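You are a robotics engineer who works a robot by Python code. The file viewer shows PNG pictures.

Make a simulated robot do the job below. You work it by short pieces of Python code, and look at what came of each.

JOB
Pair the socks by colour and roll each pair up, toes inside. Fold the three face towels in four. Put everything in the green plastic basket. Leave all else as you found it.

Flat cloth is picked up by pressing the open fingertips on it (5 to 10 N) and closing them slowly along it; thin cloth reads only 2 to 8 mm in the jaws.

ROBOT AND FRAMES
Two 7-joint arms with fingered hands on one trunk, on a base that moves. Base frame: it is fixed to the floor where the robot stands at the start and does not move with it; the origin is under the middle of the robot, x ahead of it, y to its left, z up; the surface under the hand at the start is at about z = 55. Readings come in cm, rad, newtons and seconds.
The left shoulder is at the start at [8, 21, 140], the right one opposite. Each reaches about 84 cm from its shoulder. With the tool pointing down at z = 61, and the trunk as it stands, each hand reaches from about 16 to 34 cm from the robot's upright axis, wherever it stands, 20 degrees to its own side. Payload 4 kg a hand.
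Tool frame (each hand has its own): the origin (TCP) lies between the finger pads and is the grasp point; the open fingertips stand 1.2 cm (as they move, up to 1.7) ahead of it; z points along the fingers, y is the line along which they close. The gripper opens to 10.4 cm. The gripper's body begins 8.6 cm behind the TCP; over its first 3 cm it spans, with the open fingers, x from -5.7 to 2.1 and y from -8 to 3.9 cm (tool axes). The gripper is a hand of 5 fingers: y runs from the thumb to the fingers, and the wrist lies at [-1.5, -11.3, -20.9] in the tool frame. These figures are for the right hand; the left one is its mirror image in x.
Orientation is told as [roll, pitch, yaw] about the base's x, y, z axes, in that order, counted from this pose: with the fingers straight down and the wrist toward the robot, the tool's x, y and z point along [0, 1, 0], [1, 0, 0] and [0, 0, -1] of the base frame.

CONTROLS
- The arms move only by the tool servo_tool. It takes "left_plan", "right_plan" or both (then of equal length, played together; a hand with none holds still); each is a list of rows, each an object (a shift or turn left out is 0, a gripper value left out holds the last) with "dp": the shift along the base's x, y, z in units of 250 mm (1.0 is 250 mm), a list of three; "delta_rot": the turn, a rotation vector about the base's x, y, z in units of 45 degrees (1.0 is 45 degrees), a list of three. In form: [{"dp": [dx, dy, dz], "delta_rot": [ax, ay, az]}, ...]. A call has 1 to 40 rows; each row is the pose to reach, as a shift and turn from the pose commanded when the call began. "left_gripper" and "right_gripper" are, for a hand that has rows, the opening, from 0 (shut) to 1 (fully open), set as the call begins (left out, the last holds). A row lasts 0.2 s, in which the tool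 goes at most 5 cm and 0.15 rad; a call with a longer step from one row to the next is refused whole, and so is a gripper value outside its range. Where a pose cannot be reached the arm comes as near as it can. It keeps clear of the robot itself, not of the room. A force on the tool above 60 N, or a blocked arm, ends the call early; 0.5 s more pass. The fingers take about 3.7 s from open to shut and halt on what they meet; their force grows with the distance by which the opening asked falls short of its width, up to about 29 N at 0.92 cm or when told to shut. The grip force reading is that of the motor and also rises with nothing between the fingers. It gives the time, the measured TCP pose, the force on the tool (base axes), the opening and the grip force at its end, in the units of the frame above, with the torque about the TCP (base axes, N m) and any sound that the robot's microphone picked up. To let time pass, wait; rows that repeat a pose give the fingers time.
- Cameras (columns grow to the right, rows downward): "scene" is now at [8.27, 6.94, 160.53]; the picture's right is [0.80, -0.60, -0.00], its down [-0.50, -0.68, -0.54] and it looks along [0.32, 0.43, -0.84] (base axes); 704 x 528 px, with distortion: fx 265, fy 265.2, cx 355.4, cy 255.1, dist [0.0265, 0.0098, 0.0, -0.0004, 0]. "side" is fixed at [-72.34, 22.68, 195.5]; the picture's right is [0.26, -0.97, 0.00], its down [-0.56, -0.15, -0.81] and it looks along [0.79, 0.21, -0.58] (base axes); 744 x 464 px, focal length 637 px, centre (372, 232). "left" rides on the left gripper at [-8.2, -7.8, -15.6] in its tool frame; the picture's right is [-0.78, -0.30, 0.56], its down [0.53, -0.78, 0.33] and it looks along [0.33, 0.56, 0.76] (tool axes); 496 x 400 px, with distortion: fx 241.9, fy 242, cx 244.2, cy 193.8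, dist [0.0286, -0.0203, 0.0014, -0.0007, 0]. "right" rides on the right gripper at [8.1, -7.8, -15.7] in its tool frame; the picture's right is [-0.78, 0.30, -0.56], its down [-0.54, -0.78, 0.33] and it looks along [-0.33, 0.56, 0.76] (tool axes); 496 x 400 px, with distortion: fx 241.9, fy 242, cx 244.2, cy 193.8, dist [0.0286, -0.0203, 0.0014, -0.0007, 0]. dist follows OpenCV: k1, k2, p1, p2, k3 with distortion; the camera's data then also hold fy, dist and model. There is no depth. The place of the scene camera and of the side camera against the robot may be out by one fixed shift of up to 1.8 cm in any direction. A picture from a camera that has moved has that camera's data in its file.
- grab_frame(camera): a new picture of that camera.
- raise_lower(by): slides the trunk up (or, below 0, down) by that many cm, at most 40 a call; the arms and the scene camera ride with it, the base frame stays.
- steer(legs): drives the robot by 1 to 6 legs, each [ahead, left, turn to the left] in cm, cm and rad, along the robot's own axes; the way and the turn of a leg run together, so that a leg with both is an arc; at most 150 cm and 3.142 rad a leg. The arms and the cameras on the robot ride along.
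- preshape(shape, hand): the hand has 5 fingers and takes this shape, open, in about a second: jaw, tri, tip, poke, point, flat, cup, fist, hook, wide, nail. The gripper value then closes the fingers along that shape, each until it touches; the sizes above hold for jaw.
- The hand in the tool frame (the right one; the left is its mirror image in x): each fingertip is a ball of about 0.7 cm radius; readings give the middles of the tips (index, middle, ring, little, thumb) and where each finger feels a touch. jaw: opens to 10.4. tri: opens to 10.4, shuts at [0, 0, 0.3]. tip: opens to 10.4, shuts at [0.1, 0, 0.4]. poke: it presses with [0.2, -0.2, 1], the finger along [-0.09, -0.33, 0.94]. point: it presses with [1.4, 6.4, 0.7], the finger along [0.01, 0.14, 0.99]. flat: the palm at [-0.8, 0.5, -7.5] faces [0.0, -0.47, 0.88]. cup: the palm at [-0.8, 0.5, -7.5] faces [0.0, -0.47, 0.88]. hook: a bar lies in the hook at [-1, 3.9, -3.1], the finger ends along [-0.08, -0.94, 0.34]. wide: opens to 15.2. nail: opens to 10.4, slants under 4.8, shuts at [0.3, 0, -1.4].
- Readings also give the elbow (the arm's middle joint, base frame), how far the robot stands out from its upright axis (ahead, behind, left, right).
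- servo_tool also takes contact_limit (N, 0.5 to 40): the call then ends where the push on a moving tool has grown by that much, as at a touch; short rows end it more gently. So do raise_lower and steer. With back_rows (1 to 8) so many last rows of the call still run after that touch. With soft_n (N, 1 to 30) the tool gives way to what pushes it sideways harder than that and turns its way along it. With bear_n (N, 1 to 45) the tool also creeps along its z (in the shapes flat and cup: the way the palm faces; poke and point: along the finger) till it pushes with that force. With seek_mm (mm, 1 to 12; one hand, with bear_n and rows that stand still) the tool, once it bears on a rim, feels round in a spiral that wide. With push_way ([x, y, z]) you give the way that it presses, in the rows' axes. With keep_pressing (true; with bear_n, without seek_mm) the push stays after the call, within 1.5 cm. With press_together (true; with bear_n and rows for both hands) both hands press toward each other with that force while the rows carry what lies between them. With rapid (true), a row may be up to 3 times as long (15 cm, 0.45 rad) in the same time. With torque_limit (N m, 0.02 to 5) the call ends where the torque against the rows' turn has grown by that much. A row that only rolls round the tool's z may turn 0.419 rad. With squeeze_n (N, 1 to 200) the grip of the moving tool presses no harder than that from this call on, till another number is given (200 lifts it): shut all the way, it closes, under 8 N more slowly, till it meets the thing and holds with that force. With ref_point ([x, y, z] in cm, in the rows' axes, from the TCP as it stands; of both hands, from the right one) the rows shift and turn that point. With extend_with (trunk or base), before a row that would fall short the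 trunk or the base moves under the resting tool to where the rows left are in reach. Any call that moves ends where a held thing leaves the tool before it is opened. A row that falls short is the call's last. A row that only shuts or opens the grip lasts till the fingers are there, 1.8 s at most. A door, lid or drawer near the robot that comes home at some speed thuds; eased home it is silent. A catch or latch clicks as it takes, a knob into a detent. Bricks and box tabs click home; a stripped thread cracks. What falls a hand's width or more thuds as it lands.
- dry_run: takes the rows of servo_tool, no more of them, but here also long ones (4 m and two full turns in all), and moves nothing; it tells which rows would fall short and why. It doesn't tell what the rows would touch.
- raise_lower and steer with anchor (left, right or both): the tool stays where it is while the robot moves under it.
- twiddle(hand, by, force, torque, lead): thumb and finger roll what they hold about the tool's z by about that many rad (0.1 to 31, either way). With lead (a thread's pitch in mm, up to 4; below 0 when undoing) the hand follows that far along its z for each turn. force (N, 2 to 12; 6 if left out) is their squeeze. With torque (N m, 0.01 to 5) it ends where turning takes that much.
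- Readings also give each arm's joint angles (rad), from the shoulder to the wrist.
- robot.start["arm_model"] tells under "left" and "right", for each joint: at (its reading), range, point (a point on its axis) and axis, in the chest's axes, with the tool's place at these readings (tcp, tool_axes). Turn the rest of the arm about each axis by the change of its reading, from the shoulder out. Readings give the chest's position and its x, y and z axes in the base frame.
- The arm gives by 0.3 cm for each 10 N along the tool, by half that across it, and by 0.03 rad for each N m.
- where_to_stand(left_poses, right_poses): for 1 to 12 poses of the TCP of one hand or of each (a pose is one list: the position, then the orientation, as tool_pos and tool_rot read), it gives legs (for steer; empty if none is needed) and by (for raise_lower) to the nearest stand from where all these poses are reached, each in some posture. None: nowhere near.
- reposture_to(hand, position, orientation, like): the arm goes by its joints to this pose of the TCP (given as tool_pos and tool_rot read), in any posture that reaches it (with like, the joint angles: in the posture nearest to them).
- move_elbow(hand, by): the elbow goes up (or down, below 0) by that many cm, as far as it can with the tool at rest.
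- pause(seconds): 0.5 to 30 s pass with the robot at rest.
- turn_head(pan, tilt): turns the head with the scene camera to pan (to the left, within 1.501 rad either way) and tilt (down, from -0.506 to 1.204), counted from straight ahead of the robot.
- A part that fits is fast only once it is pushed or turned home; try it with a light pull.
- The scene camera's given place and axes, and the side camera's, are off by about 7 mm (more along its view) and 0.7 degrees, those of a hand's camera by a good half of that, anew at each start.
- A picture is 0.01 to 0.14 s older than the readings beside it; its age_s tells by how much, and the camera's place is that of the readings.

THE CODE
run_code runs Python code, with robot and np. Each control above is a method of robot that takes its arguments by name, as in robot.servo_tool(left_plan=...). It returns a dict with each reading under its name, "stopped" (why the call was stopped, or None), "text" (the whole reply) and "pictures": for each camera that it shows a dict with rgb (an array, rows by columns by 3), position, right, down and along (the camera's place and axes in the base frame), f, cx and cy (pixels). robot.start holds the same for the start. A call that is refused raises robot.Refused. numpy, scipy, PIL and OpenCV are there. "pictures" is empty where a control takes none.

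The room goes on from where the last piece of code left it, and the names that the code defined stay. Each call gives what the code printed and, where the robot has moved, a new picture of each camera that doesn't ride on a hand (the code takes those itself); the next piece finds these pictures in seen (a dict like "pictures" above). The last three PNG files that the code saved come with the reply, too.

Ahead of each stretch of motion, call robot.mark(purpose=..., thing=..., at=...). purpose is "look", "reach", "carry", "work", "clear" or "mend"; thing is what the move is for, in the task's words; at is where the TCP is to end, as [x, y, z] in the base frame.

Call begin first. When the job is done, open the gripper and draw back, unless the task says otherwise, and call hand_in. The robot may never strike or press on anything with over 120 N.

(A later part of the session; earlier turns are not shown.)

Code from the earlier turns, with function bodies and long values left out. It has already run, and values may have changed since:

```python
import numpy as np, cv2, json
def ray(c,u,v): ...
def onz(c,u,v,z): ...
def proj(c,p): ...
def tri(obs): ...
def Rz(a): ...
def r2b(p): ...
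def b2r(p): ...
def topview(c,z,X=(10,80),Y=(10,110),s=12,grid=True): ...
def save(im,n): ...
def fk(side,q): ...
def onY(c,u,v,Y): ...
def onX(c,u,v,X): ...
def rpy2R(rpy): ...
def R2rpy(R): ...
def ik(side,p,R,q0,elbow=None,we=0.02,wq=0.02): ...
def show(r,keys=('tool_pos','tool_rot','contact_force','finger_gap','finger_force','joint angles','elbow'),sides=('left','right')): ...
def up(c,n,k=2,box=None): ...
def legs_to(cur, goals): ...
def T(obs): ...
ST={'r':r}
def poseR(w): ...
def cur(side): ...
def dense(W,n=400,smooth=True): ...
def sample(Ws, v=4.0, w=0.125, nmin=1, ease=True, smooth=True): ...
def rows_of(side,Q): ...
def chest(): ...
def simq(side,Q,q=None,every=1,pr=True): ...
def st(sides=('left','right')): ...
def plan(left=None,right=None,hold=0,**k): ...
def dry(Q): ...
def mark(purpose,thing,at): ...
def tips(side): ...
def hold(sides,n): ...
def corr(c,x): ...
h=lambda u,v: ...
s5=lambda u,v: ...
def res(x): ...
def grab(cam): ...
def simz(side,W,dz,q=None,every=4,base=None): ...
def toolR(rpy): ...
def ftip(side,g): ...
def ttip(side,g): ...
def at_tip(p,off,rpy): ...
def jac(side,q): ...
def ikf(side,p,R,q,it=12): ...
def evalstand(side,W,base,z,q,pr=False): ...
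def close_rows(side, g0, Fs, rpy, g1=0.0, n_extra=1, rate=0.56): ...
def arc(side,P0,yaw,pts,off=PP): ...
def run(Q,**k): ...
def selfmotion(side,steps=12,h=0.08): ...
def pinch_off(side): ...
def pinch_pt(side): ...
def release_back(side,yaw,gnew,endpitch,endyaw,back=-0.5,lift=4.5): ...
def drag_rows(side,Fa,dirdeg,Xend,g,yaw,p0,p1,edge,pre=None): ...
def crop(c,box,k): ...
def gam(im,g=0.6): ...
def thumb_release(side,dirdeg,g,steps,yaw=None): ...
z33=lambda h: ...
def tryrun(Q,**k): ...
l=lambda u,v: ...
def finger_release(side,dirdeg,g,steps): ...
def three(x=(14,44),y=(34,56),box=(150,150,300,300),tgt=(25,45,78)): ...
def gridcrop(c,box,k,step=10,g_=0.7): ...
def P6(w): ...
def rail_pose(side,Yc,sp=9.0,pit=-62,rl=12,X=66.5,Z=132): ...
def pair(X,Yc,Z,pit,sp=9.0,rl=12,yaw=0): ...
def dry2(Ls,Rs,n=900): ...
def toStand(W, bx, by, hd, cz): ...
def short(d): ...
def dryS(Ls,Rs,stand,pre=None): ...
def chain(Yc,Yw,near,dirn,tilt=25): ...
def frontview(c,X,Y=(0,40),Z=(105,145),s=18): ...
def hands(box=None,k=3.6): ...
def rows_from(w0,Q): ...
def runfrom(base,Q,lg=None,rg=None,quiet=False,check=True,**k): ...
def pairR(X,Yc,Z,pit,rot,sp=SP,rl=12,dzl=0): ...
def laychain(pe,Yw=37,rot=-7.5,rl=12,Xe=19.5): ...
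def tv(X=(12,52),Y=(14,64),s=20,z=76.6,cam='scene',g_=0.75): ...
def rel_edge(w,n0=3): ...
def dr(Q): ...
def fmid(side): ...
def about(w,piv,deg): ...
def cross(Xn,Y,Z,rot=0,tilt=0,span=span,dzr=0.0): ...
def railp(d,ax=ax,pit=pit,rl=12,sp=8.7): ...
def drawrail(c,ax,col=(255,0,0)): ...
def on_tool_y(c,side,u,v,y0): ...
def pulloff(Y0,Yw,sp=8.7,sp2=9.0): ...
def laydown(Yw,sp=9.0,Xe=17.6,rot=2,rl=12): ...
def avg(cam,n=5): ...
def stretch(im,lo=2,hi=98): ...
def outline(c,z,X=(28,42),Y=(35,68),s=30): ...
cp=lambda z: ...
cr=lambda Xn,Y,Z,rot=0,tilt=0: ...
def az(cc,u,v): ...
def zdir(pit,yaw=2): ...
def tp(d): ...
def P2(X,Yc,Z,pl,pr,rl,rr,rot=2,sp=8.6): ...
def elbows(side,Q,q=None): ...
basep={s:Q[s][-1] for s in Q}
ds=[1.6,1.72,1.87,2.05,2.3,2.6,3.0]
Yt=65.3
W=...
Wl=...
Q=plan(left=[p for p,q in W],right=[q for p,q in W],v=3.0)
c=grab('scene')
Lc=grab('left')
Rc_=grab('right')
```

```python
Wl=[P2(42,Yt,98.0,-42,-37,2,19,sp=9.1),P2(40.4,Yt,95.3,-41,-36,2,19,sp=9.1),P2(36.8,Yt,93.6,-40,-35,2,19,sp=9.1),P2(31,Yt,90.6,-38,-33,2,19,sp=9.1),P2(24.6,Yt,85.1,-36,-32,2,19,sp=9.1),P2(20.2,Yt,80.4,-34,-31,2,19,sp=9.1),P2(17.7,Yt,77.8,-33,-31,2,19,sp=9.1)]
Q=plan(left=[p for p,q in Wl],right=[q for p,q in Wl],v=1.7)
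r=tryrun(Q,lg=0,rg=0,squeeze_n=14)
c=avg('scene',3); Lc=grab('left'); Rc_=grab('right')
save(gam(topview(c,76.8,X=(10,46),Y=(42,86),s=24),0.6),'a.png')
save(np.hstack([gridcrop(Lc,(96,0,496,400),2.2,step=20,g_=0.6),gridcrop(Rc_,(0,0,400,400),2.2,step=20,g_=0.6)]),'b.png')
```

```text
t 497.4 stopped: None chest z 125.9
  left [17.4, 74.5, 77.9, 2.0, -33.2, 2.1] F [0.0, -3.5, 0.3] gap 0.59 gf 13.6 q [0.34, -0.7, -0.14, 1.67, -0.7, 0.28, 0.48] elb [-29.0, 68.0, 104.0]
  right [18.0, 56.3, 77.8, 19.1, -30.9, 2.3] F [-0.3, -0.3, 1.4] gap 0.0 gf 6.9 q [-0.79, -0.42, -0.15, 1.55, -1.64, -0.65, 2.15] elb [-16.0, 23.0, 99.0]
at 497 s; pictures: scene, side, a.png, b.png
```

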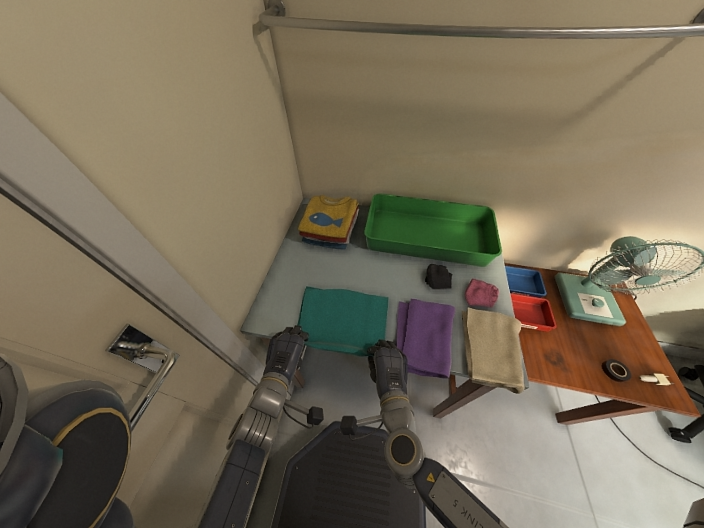

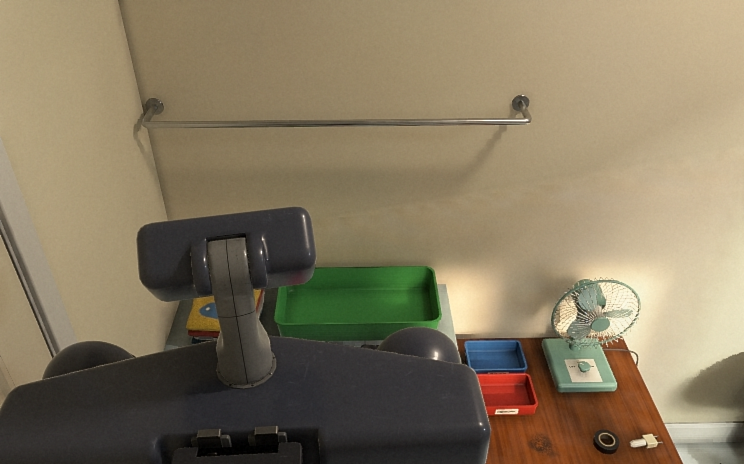

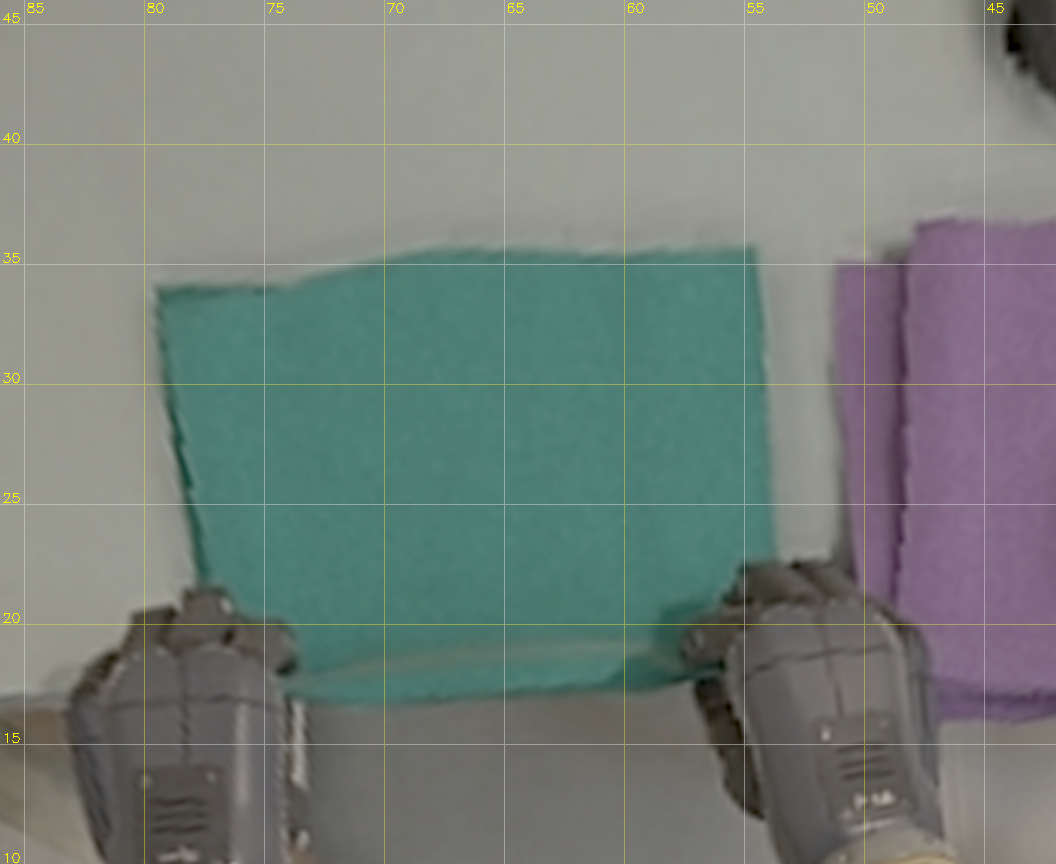

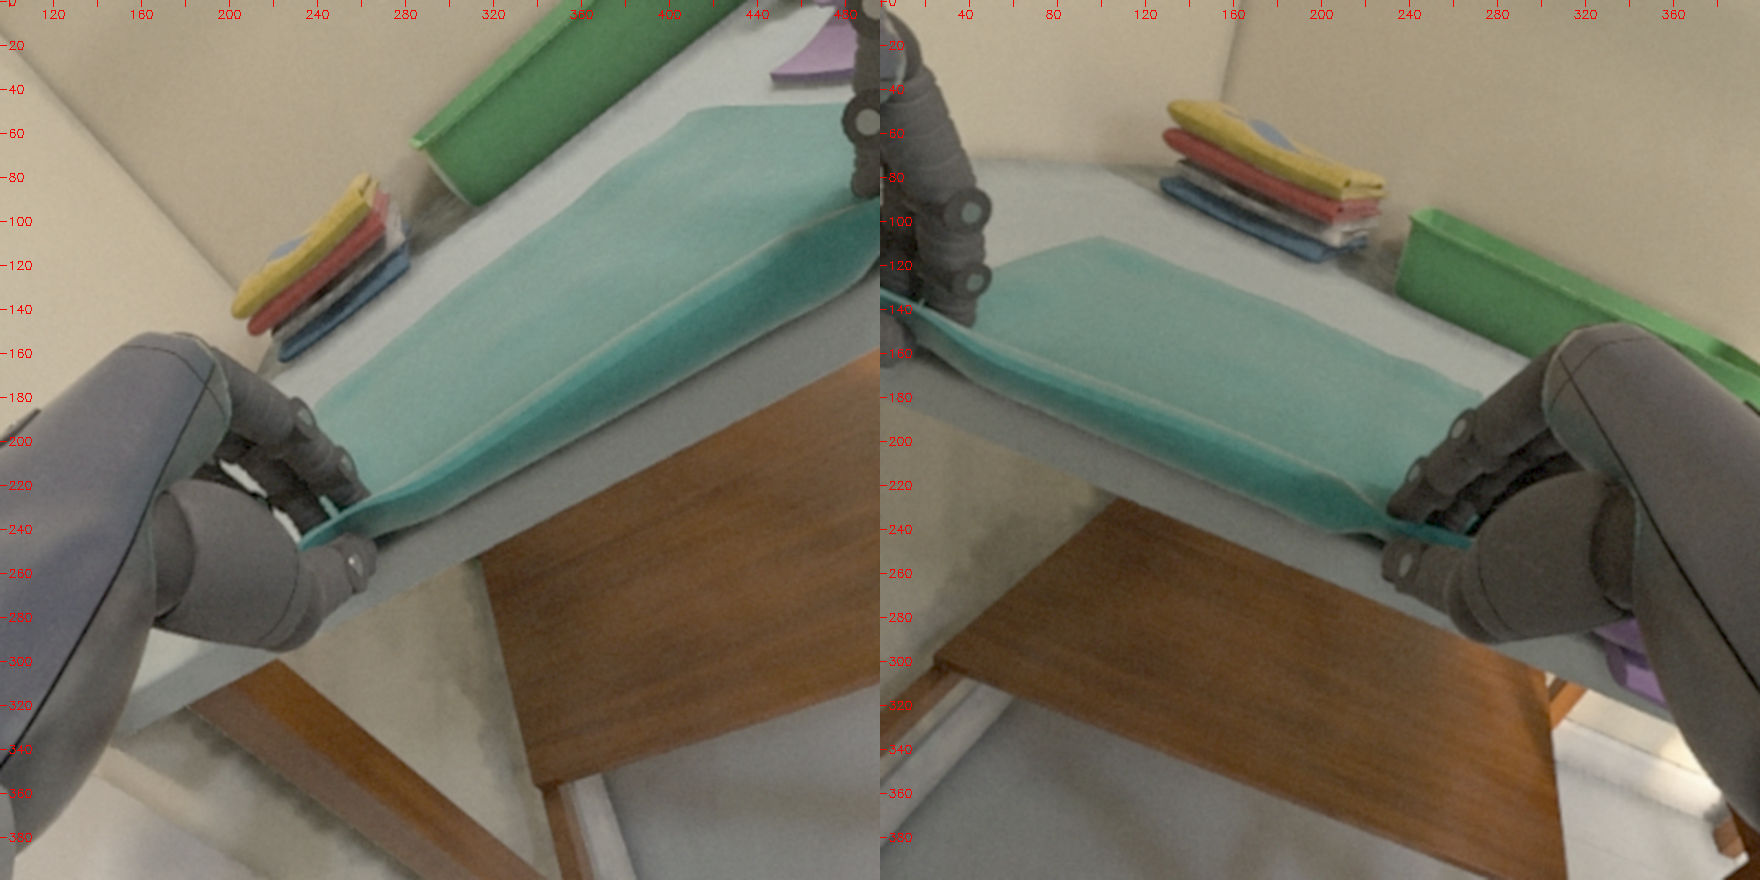

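```python
wl=cur('left'); wr=cur('right')
Q1={'left':np.array(rel_edge(wl)),'right':np.array(rel_edge(wr))}
mark('clear','teal face towel',Q1['left'][-1])
r=tryrun(Q1,lg=1.9,rg=1.9)
c=avg('scene',4); save(gam(topview(c,76.9,X=(10,42),Y=(46,84),s=28),0.6),'a.png')
Lc=avg('left',3); Rc_=avg('right',3)
save(np.hstack([gam(topview(Lc,76.9,X=(10,42),Y=(46,84),s=22),0.6),gam(topview(Rc_,76.9,X=(10,42),Y=(46,84),s=22),0.6)]),'b.png')
S_mid=c; save(gridcrop(c,(355,185,515,275),9,g_=0.7),'c.png')
```

```text
t 500.3 stopped: None chest z 125.9
  left [14.5, 74.5, 81.8, 2.2, -27.0, 2.1] F [-0.6, 0.2, -1.6] gap 2.02 gf 0.1 q [0.11, -0.82, -0.1, 1.93, -0.7, 0.01, 0.57] elb [-33.0, 72.0, 107.0]
  right [15.2, 56.3, 81.8, 19.1, -25.0, 2.2] F [-0.3, -1.4, -0.6] gap 1.55 gf 0.8 q [-0.72, -0.52, -0.24, 1.8, -1.32, -0.67, 1.79] elb [-18.0, 22.0, 101.0]
at 500 s; pictures: scene, side, a.png, b.png, c.png
```

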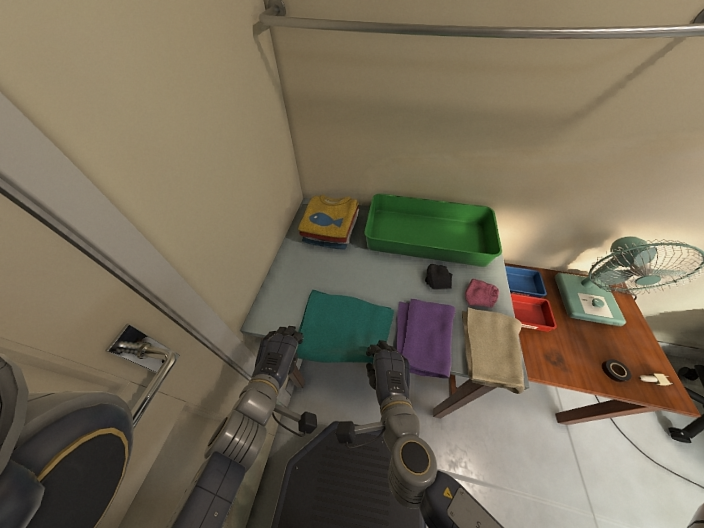

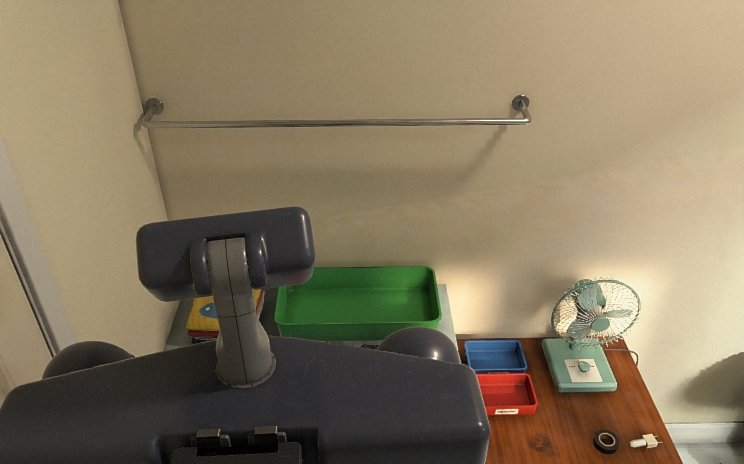

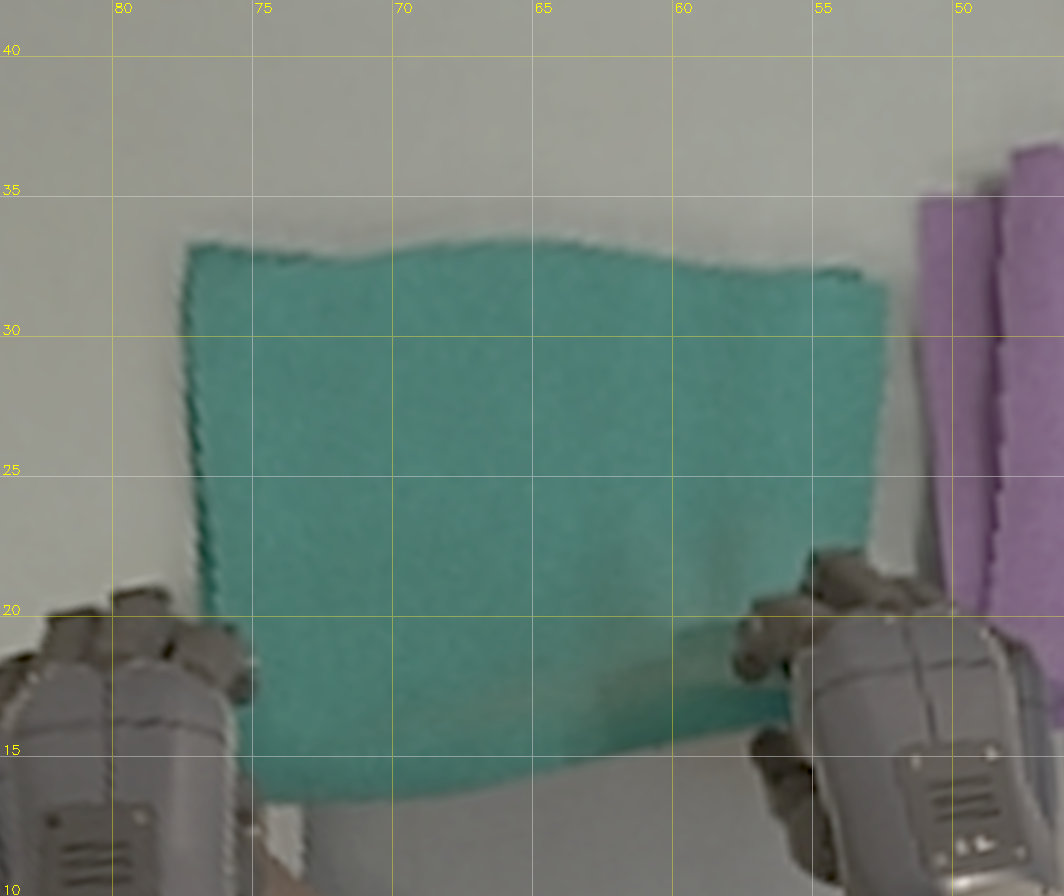

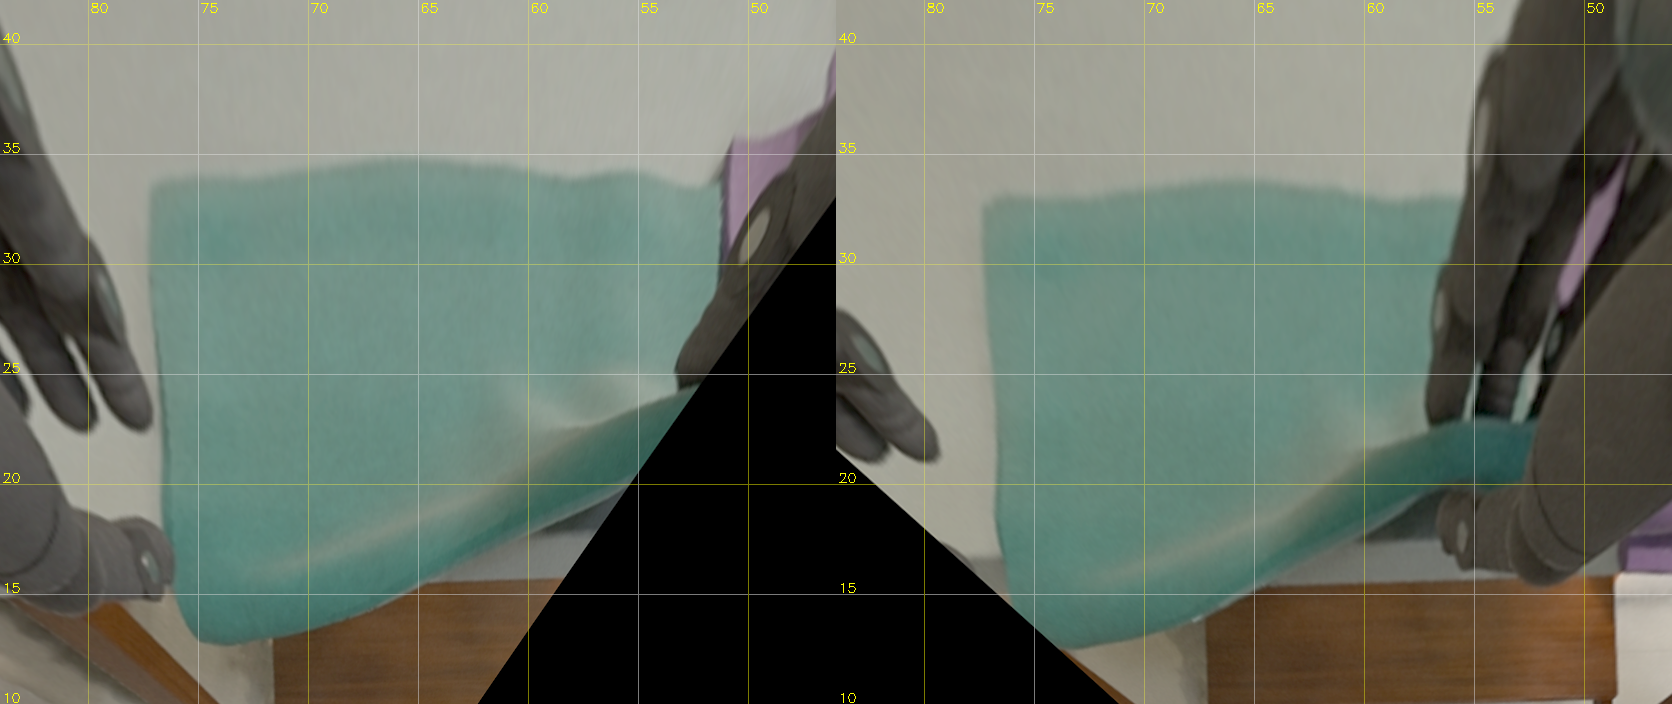

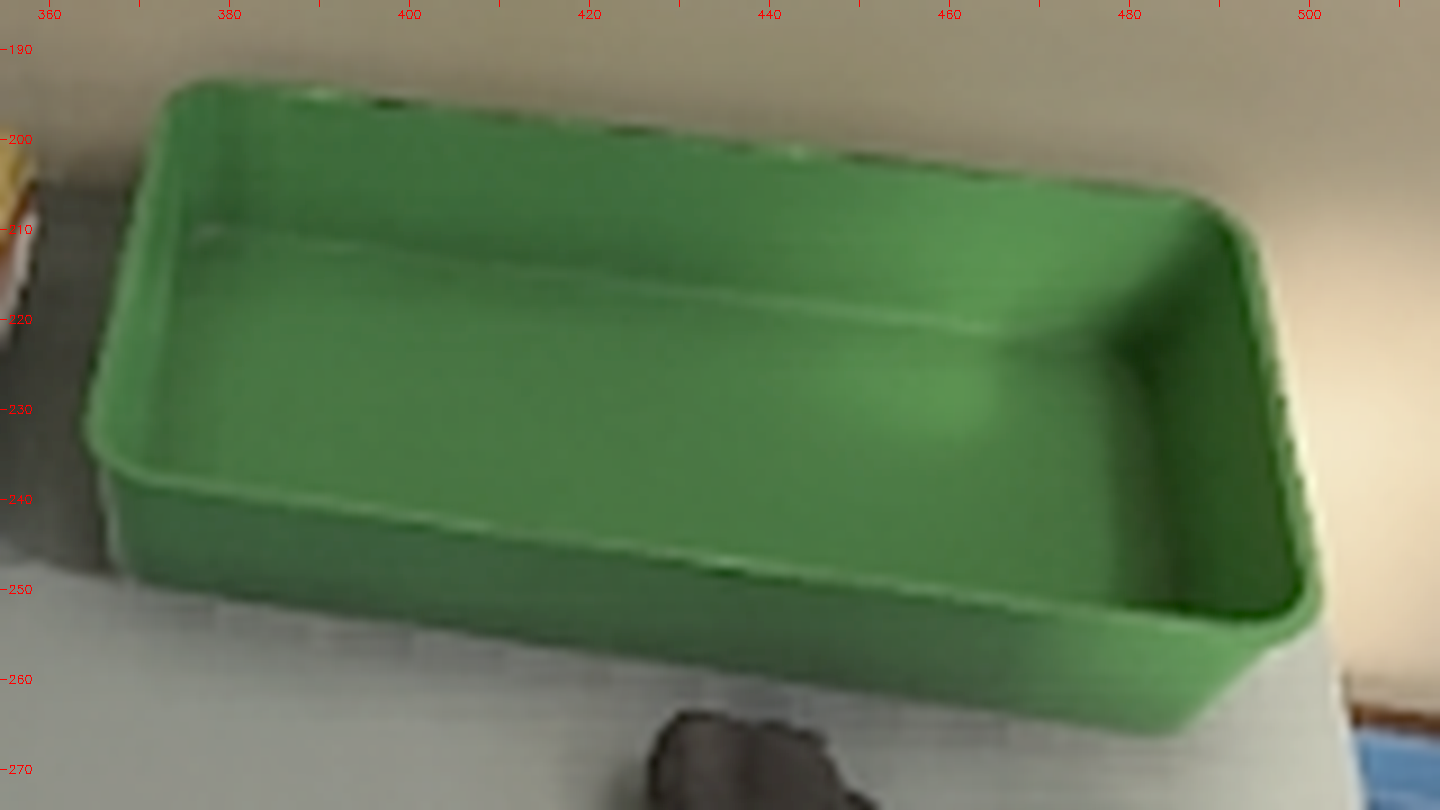

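```python
wr=cur('right')
Qr={'right':np.array([wr+np.array(d) for d in [[0,0,-0.4,0,0,0],[0,0,-0.9,0,0,0],[0,0,-1.3,0,0,0],[-0.3,0,-1.5,0,0,0],[-0.7,0,-1.4,0,0,0],[-1.1,0,-1.0,0,0,0],[-1.4,0,-0.2,0,0,0],[-1.4,0,1.0,0,0,0],[-1.0,0,2.2,0,0,0]]])}
mark('mend','teal face towel',Qr['right'][-1])
r=tryrun(Qr,rg=5.4)
c=avg('scene',4); save(gam(topview(c,76.9,X=(8,40),Y=(46,84),s=28),0.6),'a.png')
Lc=avg('left',3); Rc_=avg('right',3)
save(np.hstack([gridcrop(Lc,(96,0,496,400),2.2,step=20,g_=0.6),gridcrop(Rc_,(0,0,400,400),2.2,step=20,g_=0.6)]),'b.png')
```

```text
t 502.5 stopped: None chest z 125.9
  right [14.2, 56.3, 84.0, 19.1, -25.0, 2.2] F [0.1, -1.8, -1.2] gap 5.22 gf 0.1 q [-0.72, -0.55, -0.28, 1.88, -1.29, -0.71, 1.73] elb [-19.0, 22.0, 101.0]
at 502 s; pictures: scene, side, a.png, b.png
```

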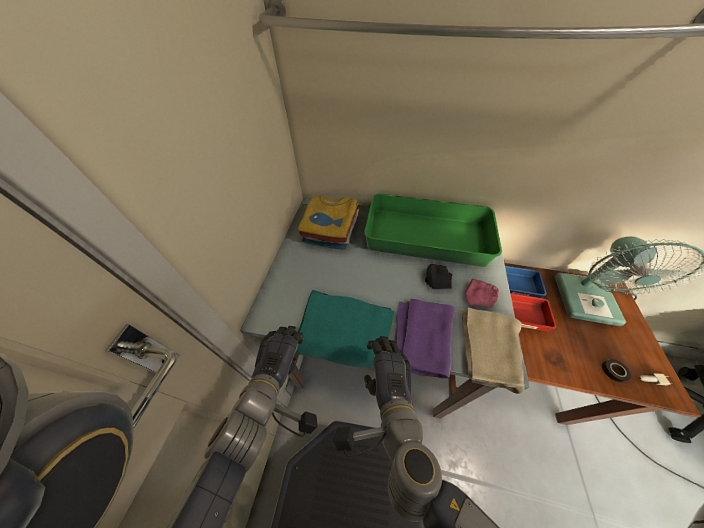

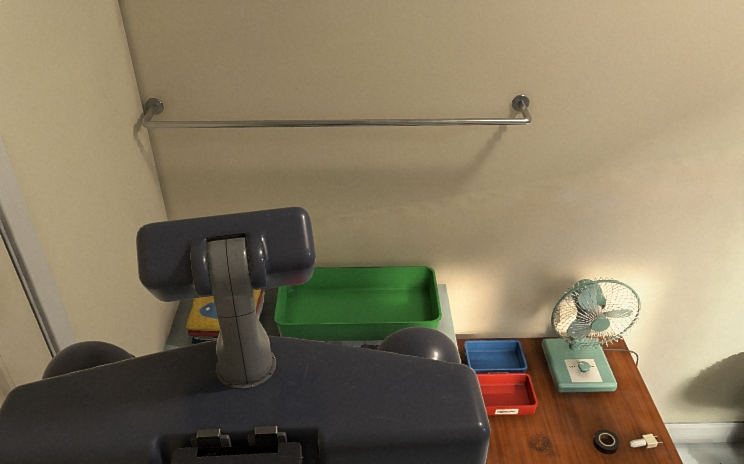

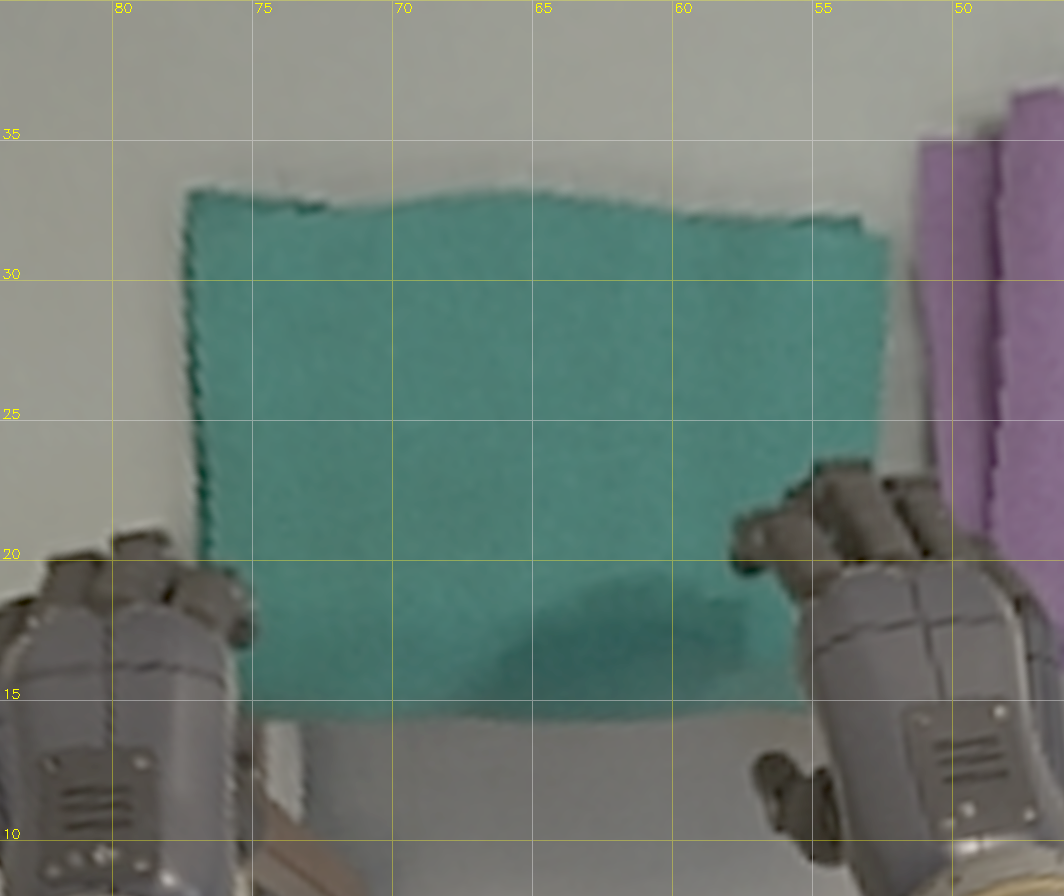

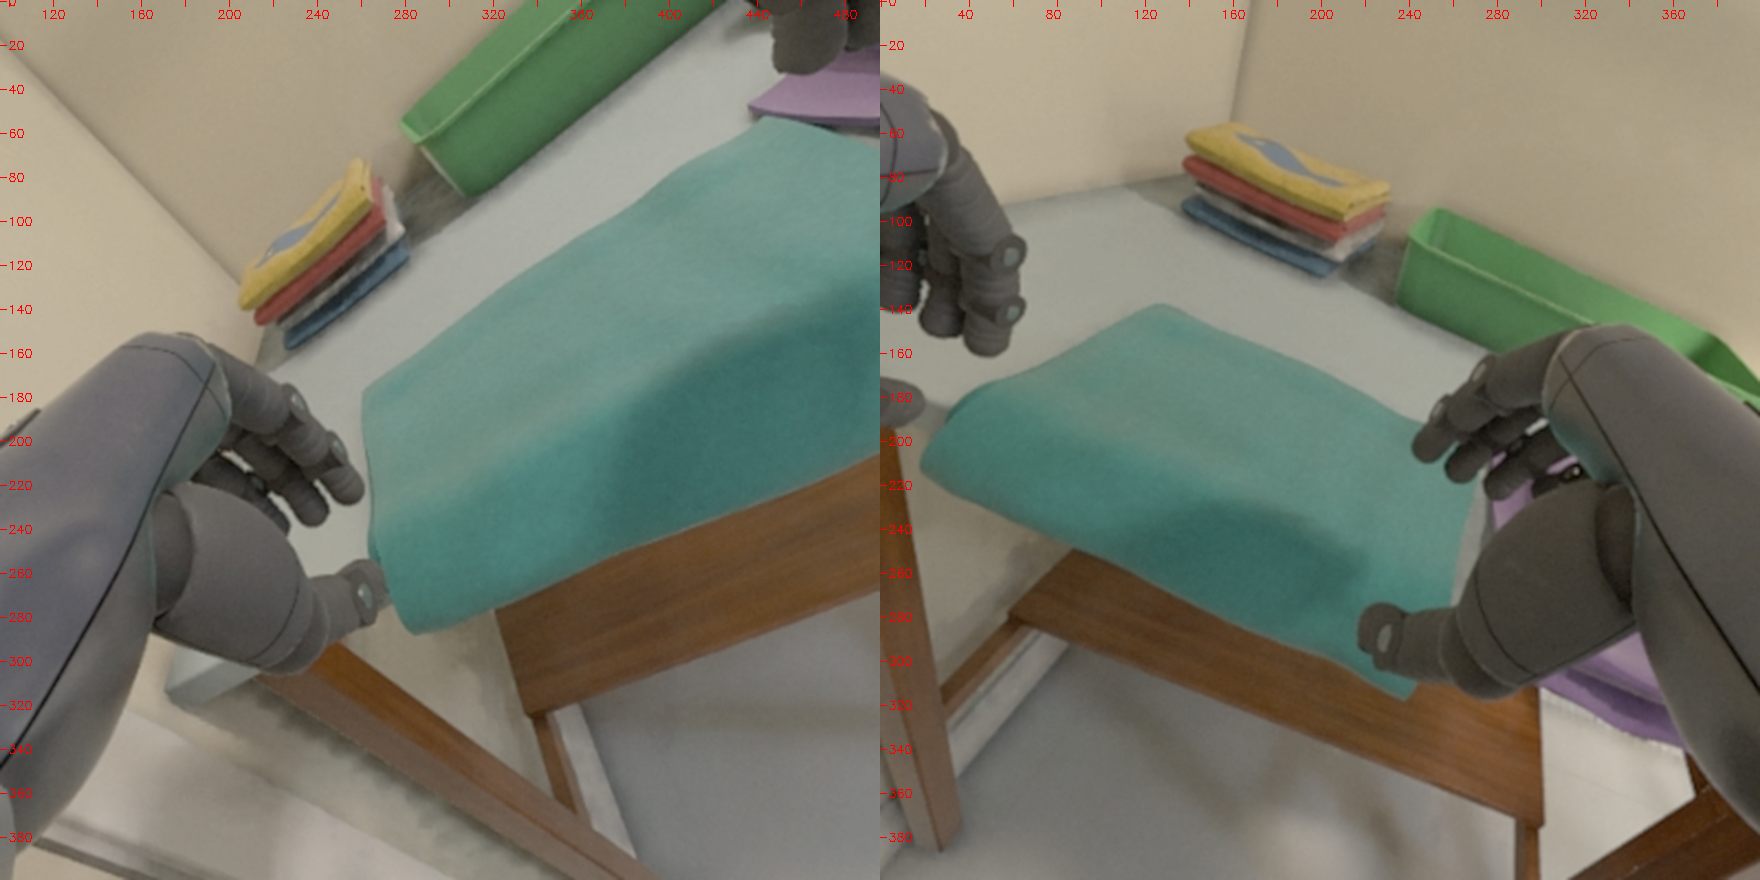

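```python
def sl(X,Z): return [X,71.6,Z,0,0,-40],[X+0.3,58.2,Z,0,0,40]
cp=lambda z: cr(20.6,65.3,z,1.5)
Wa=[([19,74,84.5,1,-22,-6],[19,56.5,85.5,13,-20,8]),([24,72.5,83.5,0,-8,-28],[24,57.7,83.5,3,-6,30]),sl(24.6,80),sl(24.6,78.5)]
Wb=[sl(24.6,77.65),sl(28.4,77.65),sl(28.4,79.5),([24.5,68.5,81.5,0,0,-62],[31,61.5,81.5,0,0,64]),cp(80.5),cp(77.6),cr(21,71,90.3,2),cr(21.3,65,85.6,2,10),cr(20,55.5,78.5,2,21),cr(20,53,80,2,14)]
Q=plan(left=[p for p,q in Wa+Wb],right=[q for p,q in Wa+Wb],v=4.4,w=0.14); dry(Q) if len(Q['left'])<=40 else print(len(Q['left']))
_=simq('left',Q['left'],every=3); _=simq('right',Q['right'],every=4)
```

```text
rows 26 every row is in reach
left fingertips at the last pose, as now bent (base frame): [[5.7, 54.5, 79.2], [7.3, 55.0, 79.2], [8.9, 55.3, 79.6], [10.6, 55.2, 80.7], [5.4, 57.9, 80.1]]
right fingertips at the last pose, as now bent (base frame): [[15.2, 62.5, 80.5], [16.8, 63.0, 80.5], [18.5, 63.4, 80.8], [19.8, 63.7, 82.1], [17.5, 56.2, 78.9]]
[ 16.  74.  83.   2. -25.  -0.] [-0.15 -0.75 -0.    1.98 -0.57 -0.16  0.58] 0.0 [-32.  78. 105.]
[ 23.  73.  84.   0. -14. -19.] [-1.26 -0.66  0.81  1.95  0.31 -0.6   0.19] 0.0 [-19.  94. 103.]
[ 25.  72.  81.   0.  -1. -39.] [-1.85 -0.83  1.14  1.72  0.81 -0.71 -0.08] 0.0 [ -7.  99. 106.]
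[ 27.  71.  81.   0.   0. -46.] [-1.87 -0.41  1.57  1.61  0.79 -1.05 -0.64] 0.8 [-9. 88. 98.]
[ 24.  68.  81.   0.   0. -68.] [-1.87 -0.39  1.57  1.64  0.93 -1.22 -1.  ] 1.3 [-9. 87. 98.]
[ 21.  65.  80.   0.   0. -90.] [-1.87 -0.3   1.57  1.61  0.94 -1.38 -1.36] 2.9 [-10.  85.  97.]
[ 21.  69.  87.   0.   0. -90.] [-1.87 -0.6   1.57  1.76  1.22 -1.42 -1.21] 3.0 [ -8.  93. 101.]
[ 21.  63.  84.   0.  12. -90.] [-1.87 -0.11  1.57  1.83  0.55 -1.53 -1.24] 6.2 [-11.  80.  96.]
[ 20.  53.  79.   0.  17. -90.] [-1.35  0.48  1.11  1.41 -0.08 -1.56 -1.36] 0.0 [-8. 63. 99.]
[ 20.  53.  80.   0.  14. -90.] [-1.35  0.48  1.13  1.44 -0.03 -1.57 -1.38] 0.0 [-8. 63. 99.]
[ 16.  56.  85.  17. -23.   4.] [-0.73 -0.49 -0.22  1.91 -1.09 -0.72  1.51] 0.0 [-18.  22. 100.]
[24. 58. 84.  4. -7. 28.] [-0.79 -0.09  0.21  1.82 -0.06 -0.96  0.2 ] 0.0 [-10.  31.  96.]
[29. 58. 79.  0.  0. 40.] [-0.69  0.15  0.28  1.49  0.12 -1.01 -0.27] 0.0 [-6. 36. 96.]
[31. 62. 81.  0.  0. 70.] [-0.55  0.42  0.25  1.26  0.39 -1.24 -0.91] 0.0 [ 1. 40. 98.]
[32. 66. 79.  0.  0. 90.] [-0.51  0.62  0.2   0.89  0.5  -1.28 -1.28] 0.0 [  6.  43. 100.]
[33. 67. 87.  0. -7. 91.] [-0.5   0.64  0.24  1.07  0.57 -1.43 -1.24] 0.0 [  6.  43. 101.]
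[ 31.  54.  79.   0. -17.  91.] [-0.24  0.43  0.39  1.03  0.78 -1.53 -1.71] 0.0 [ 3. 38. 98.]
[ 31.  53.  80.   0. -14.  91.] [-0.25  0.43  0.38  1.09  0.73 -1.55 -1.65] 0.0 [ 3. 38. 98.]
at 502 s; pictures: scene, side
```

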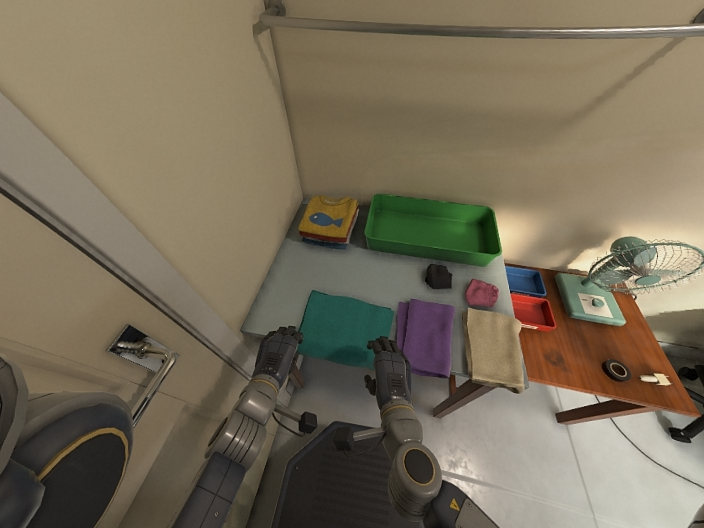

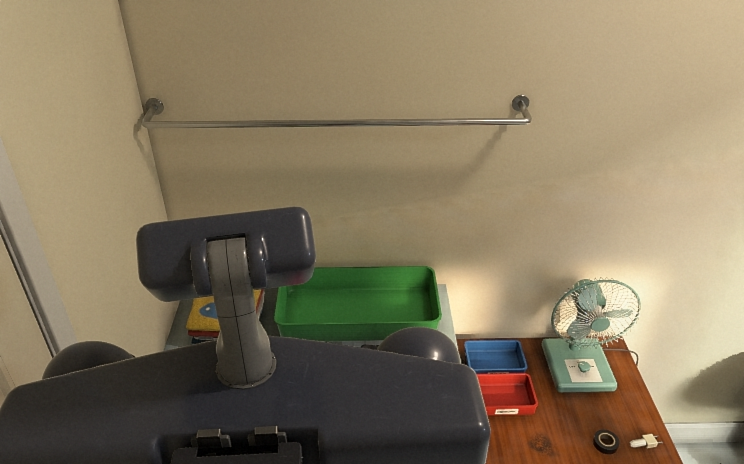

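```python
res=[]
for r1 in (2,8,14):
  for y1 in (2,10,18):
    for p1 in (-18,-10):
      for Y1 in (74,71):
        Wl_=[[19,Y1,84.5,r1,p1,y1],[24,72,83.5,r1/3,-2,y1/2-12],sl(24.6,80)[0],sl(24.6,77.65)[0],sl(28.4,77.65)[0],sl(28.4,79.5)[0],[24.5,68.5,81.5,0,0,-62],cp(80.5)[0],cp(77.6)[0],cr(21,71,90.3,2)[0]]
        Qq=plan(left=Wl_)['left']; el,q=elbows('left',Qq)
        res.append((el[:,1].max().round(1),el[:,1].min().round(1),r1,y1,p1,Y1,el[-1].round(0).tolist(),q.round(2).tolist()))
for x_ in sorted(res)[:14]: print(x_)
```

```text
(np.float64(78.0), np.float64(72.0), 2, 10, -18, 74, [-4.0, 78.0, 97.0], [0.21, 0.29, -0.11, 1.72, 0.75, -2.01, -1.41])
(np.float64(78.0), np.float64(72.7), 2, 10, -10, 74, [-4.0, 78.0, 97.0], [0.21, 0.29, -0.11, 1.72, 0.75, -2.01, -1.41])
(np.float64(78.0), np.float64(72.8), 8, 2, -10, 71, [-4.0, 78.0, 97.0], [0.21, 0.29, -0.11, 1.72, 0.75, -2.01, -1.41])
(np.float64(78.0), np.float64(73.2), 8, 2, -18, 74, [-4.0, 78.0, 97.0], [0.21, 0.29, -0.11, 1.72, 0.75, -2.01, -1.41])
(np.float64(78.0), np.float64(73.6), 2, 2, -18, 71, [-4.0, 78.0, 97.0], [0.21, 0.29, -0.11, 1.72, 0.75, -2.01, -1.41])
(np.float64(78.0), np.float64(73.8), 8, 2, -10, 74, [-4.0, 78.0, 97.0], [0.21, 0.29, -0.11, 1.72, 0.75, -2.01, -1.41])
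(np.float64(78.0), np.float64(74.4), 2, 2, -10, 71, [-4.0, 78.0, 97.0], [0.21, 0.29, -0.11, 1.72, 0.75, -2.01, -1.41])
(np.float64(78.1), np.float64(72.3), 14, 2, -10, 74, [-4.0, 78.0, 97.0], [0.23, 0.29, -0.12, 1.72, 0.76, -2.0, -1.41])
(np.float64(78.2), np.float64(71.7), 8, 2, -18, 71, [-4.0, 78.0, 97.0], [0.23, 0.29, -0.13, 1.72, 0.76, -2.0, -1.4])
(np.float64(78.6), np.float64(70.2), 14, 2, -18, 74, [-4.0, 79.0, 97.0], [0.27, 0.29, -0.18, 1.72, 0.77, -1.99, -1.39])
(np.float64(78.6), np.float64(71.9), 2, 10, -10, 71, [-4.0, 79.0, 97.0], [0.28, 0.29, -0.19, 1.72, 0.77, -1.99, -1.39])
(np.float64(78.8), np.float64(71.3), 8, 10, -10, 74, [-4.0, 79.0, 97.0], [0.3, 0.29, -0.22, 1.72, 0.78, -1.99, -1.39])
(np.float64(78.9), np.float64(69.6), 2, 10, -18, 71, [-4.0, 79.0, 97.0], [0.31, 0.29, -0.22, 1.72, 0.78, -1.99, -1.39])
(np.float64(78.9), np.float64(75.0), 2, 2, -18, 74, [-4.0, 78.0, 97.0], [0.21, 0.29, -0.11, 1.72, 0.75, -2.01, -1.41])
at 502 s; pictures: none, as the robot has not moved
```

```python
mark('mend','teal face towel',sl(28.4,77.65)[0])
Q=plan(left=[[19,73,84.5,8,-12,2],[24,72,83.5,3,-2,-11]],right=[[19,56.5,86,15,-20,10],[24,57,84.5,5,-7,30]])
r=tryrun(Q,lg=5.4,rg=5.4)
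if r is not None and b2r(r['left_elbow'])[1]<79.5:
    Q=plan(left=[sl(24.6,80.5)[0],sl(24.6,78.4)[0]],right=[sl(24.6,80.5)[1],sl(24.6,78.4)[1]])
    Q={s:np.vstack([Q[s],[sl(24.6,z)[i] for z in (78.0,77.7,77.6)]]) for i,s in enumerate(('left','right'))}
    el,q=elbows('left',Q['left']); print(el[:,1].max())
    if el[:,1].max()<80: r=tryrun(Q,lg=5.4,rg=5.4)
c=grab('scene'); save(gam(topview(c,76.9,X=(8,40),Y=(46,84),s=22),0.6),'a.png')
for s in ('left','right'): print(s,b2r(tips(s)).round(2).tolist())
```

```text
t 504.9 stopped: None chest z 125.92
  left [24.0, 72.0, 83.4, 3.1, -2.3, -11.1] F [-0.9, -0.3, -1.5] gap 5.29 gf 0.0 q [-0.19, -0.18, 0.05, 1.93, 0.04, -1.06, -0.14] elb [-17.0, 77.0, 97.0]
  right [24.0, 57.0, 84.5, 5.1, -7.0, 29.9] F [0.4, -0.6, 0.2] gap 5.22 gf 0.1 q [-0.92, -0.1, 0.39, 1.85, 0.05, -0.98, 0.1] elb [-10.0, 31.0, 96.0]
76.63179938960604
t 507.0 stopped: None chest z 125.94
  left [24.6, 71.6, 77.8, -0.2, 0.1, -39.9] F [-1.2, 0.9, 6.6] gap 5.32 gf 0.0 q [-0.13, -0.03, 0.21, 1.63, 0.51, -1.18, -0.93] elb [-13.0, 76.0, 96.0]
  right [24.9, 58.2, 77.8, -0.1, 0.0, 39.8] F [-1.2, -1.1, 4.5] gap 5.24 gf 0.0 q [-0.89, 0.02, 0.39, 1.57, 0.08, -0.96, -0.16] elb [-8.0, 34.0, 96.0]
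left [[26.8, 69.09, 77.45], [27.94, 70.26, 77.5], [29.01, 71.59, 77.81], [30.08, 72.57, 79.07], [22.0, 73.86, 77.59]]
right [[27.1, 60.85, 77.38], [28.23, 59.58, 77.34], [29.28, 58.25, 77.84], [30.4, 57.41, 78.95], [22.18, 56.02, 77.51]]
at 507 s; pictures: scene, side, a.png
```

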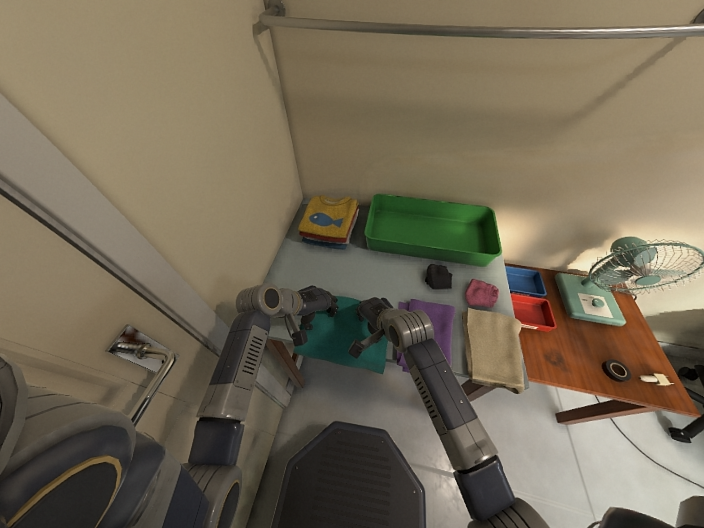

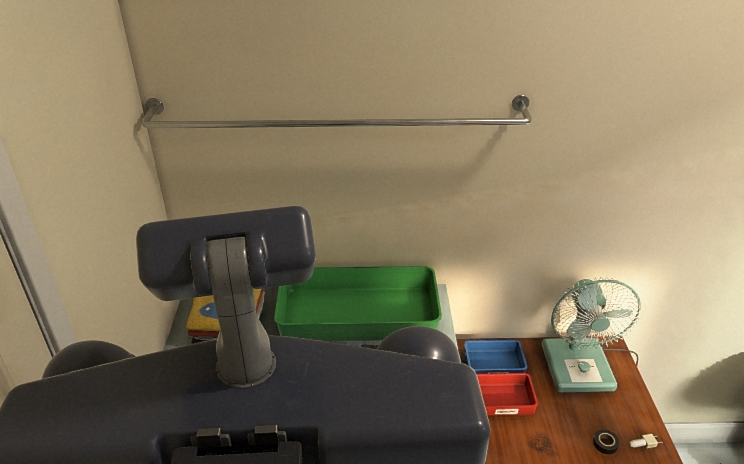

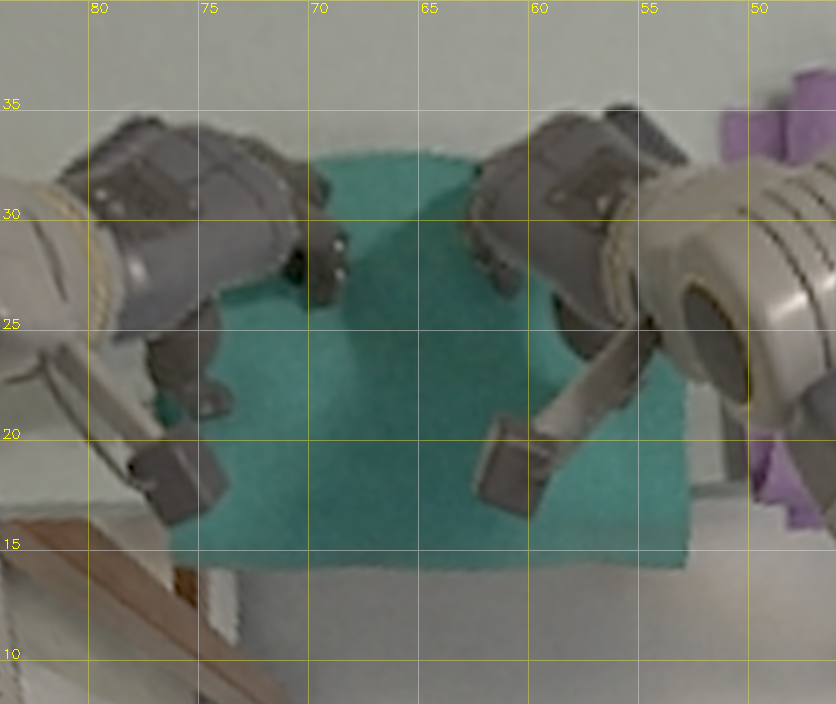

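```python
wl=cur('left'); wr=cur('right')
ts=np.array([0.06,0.18,0.32,0.47,0.62,0.77,0.9,0.97,1.0])
Q={'left':np.array([wl+t_*np.array([3.7,0.6,0,0,0,0]) for t_ in ts]),'right':np.array([wr+t_*np.array([4.3,0.6,0,0,0,0]) for t_ in ts])}
r=run(Q,lg=5.4,rg=5.4,bear_n=6)
wl=cur('left'); wr=cur('right')
mark('reach','teal face towel',cp(77.6)[0])
Q=plan(left=[wl+[0,0,2,0,0,0],[25.5,70.5,82,0,0,-58]],right=[wr+[0,0,2,0,0,0],[31.5,60.5,82,0,0,58]],v=2.5)
r=tryrun(Q,lg=5.4,rg=5.4)
c=avg('scene',3); save(gam(topview(c,76.9,X=(10,42),Y=(46,84),s=26),0.6),'a.png')
Lc=avg('left',3); Rc_=avg('right',3)
save(np.hstack([gam(topview(Lc,76.9,X=(10,42),Y=(46,84),s=22),0.6),gam(topview(Rc_,76.9,X=(10,42),Y=(46,84),s=22),0.6)]),'b.png')
```

```text
t 509.3 stopped: None chest z 125.93
  left [28.2, 72.2, 77.8, -0.3, 0.0, -39.9] F [-2.9, -0.6, 6.0] gap 5.36 gf 0.0 q [-0.12, 0.09, 0.22, 1.51, 0.5, -1.2, -0.95] elb [-9.0, 76.0, 96.0]
  right [29.1, 58.9, 77.7, -0.1, -0.2, 39.9] F [-2.8, -0.7, 6.0] gap 5.41 gf 0.0 q [-0.82, 0.17, 0.43, 1.44, 0.1, -0.96, -0.29] elb [-6.0, 37.0, 96.0]
t 510.8 stopped: None chest z 125.92
  left [25.6, 70.6, 81.7, -0.1, 0.1, -58.2] F [1.3, -0.2, -1.1] gap 5.42 gf 0.0 q [-0.09, 0.12, 0.2, 1.61, 0.57, -1.48, -1.17] elb [-8.0, 76.0, 96.0]
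  right [31.6, 60.5, 81.7, -0.1, 0.4, 58.3] F [-0.8, -1.2, -0.5] gap 5.39 gf 0.1 q [-0.68, 0.35, 0.41, 1.37, 0.27, -1.2, -0.74] elb [-1.0, 41.0, 97.0]
at 511 s; pictures: scene, side, a.png, b.png
```

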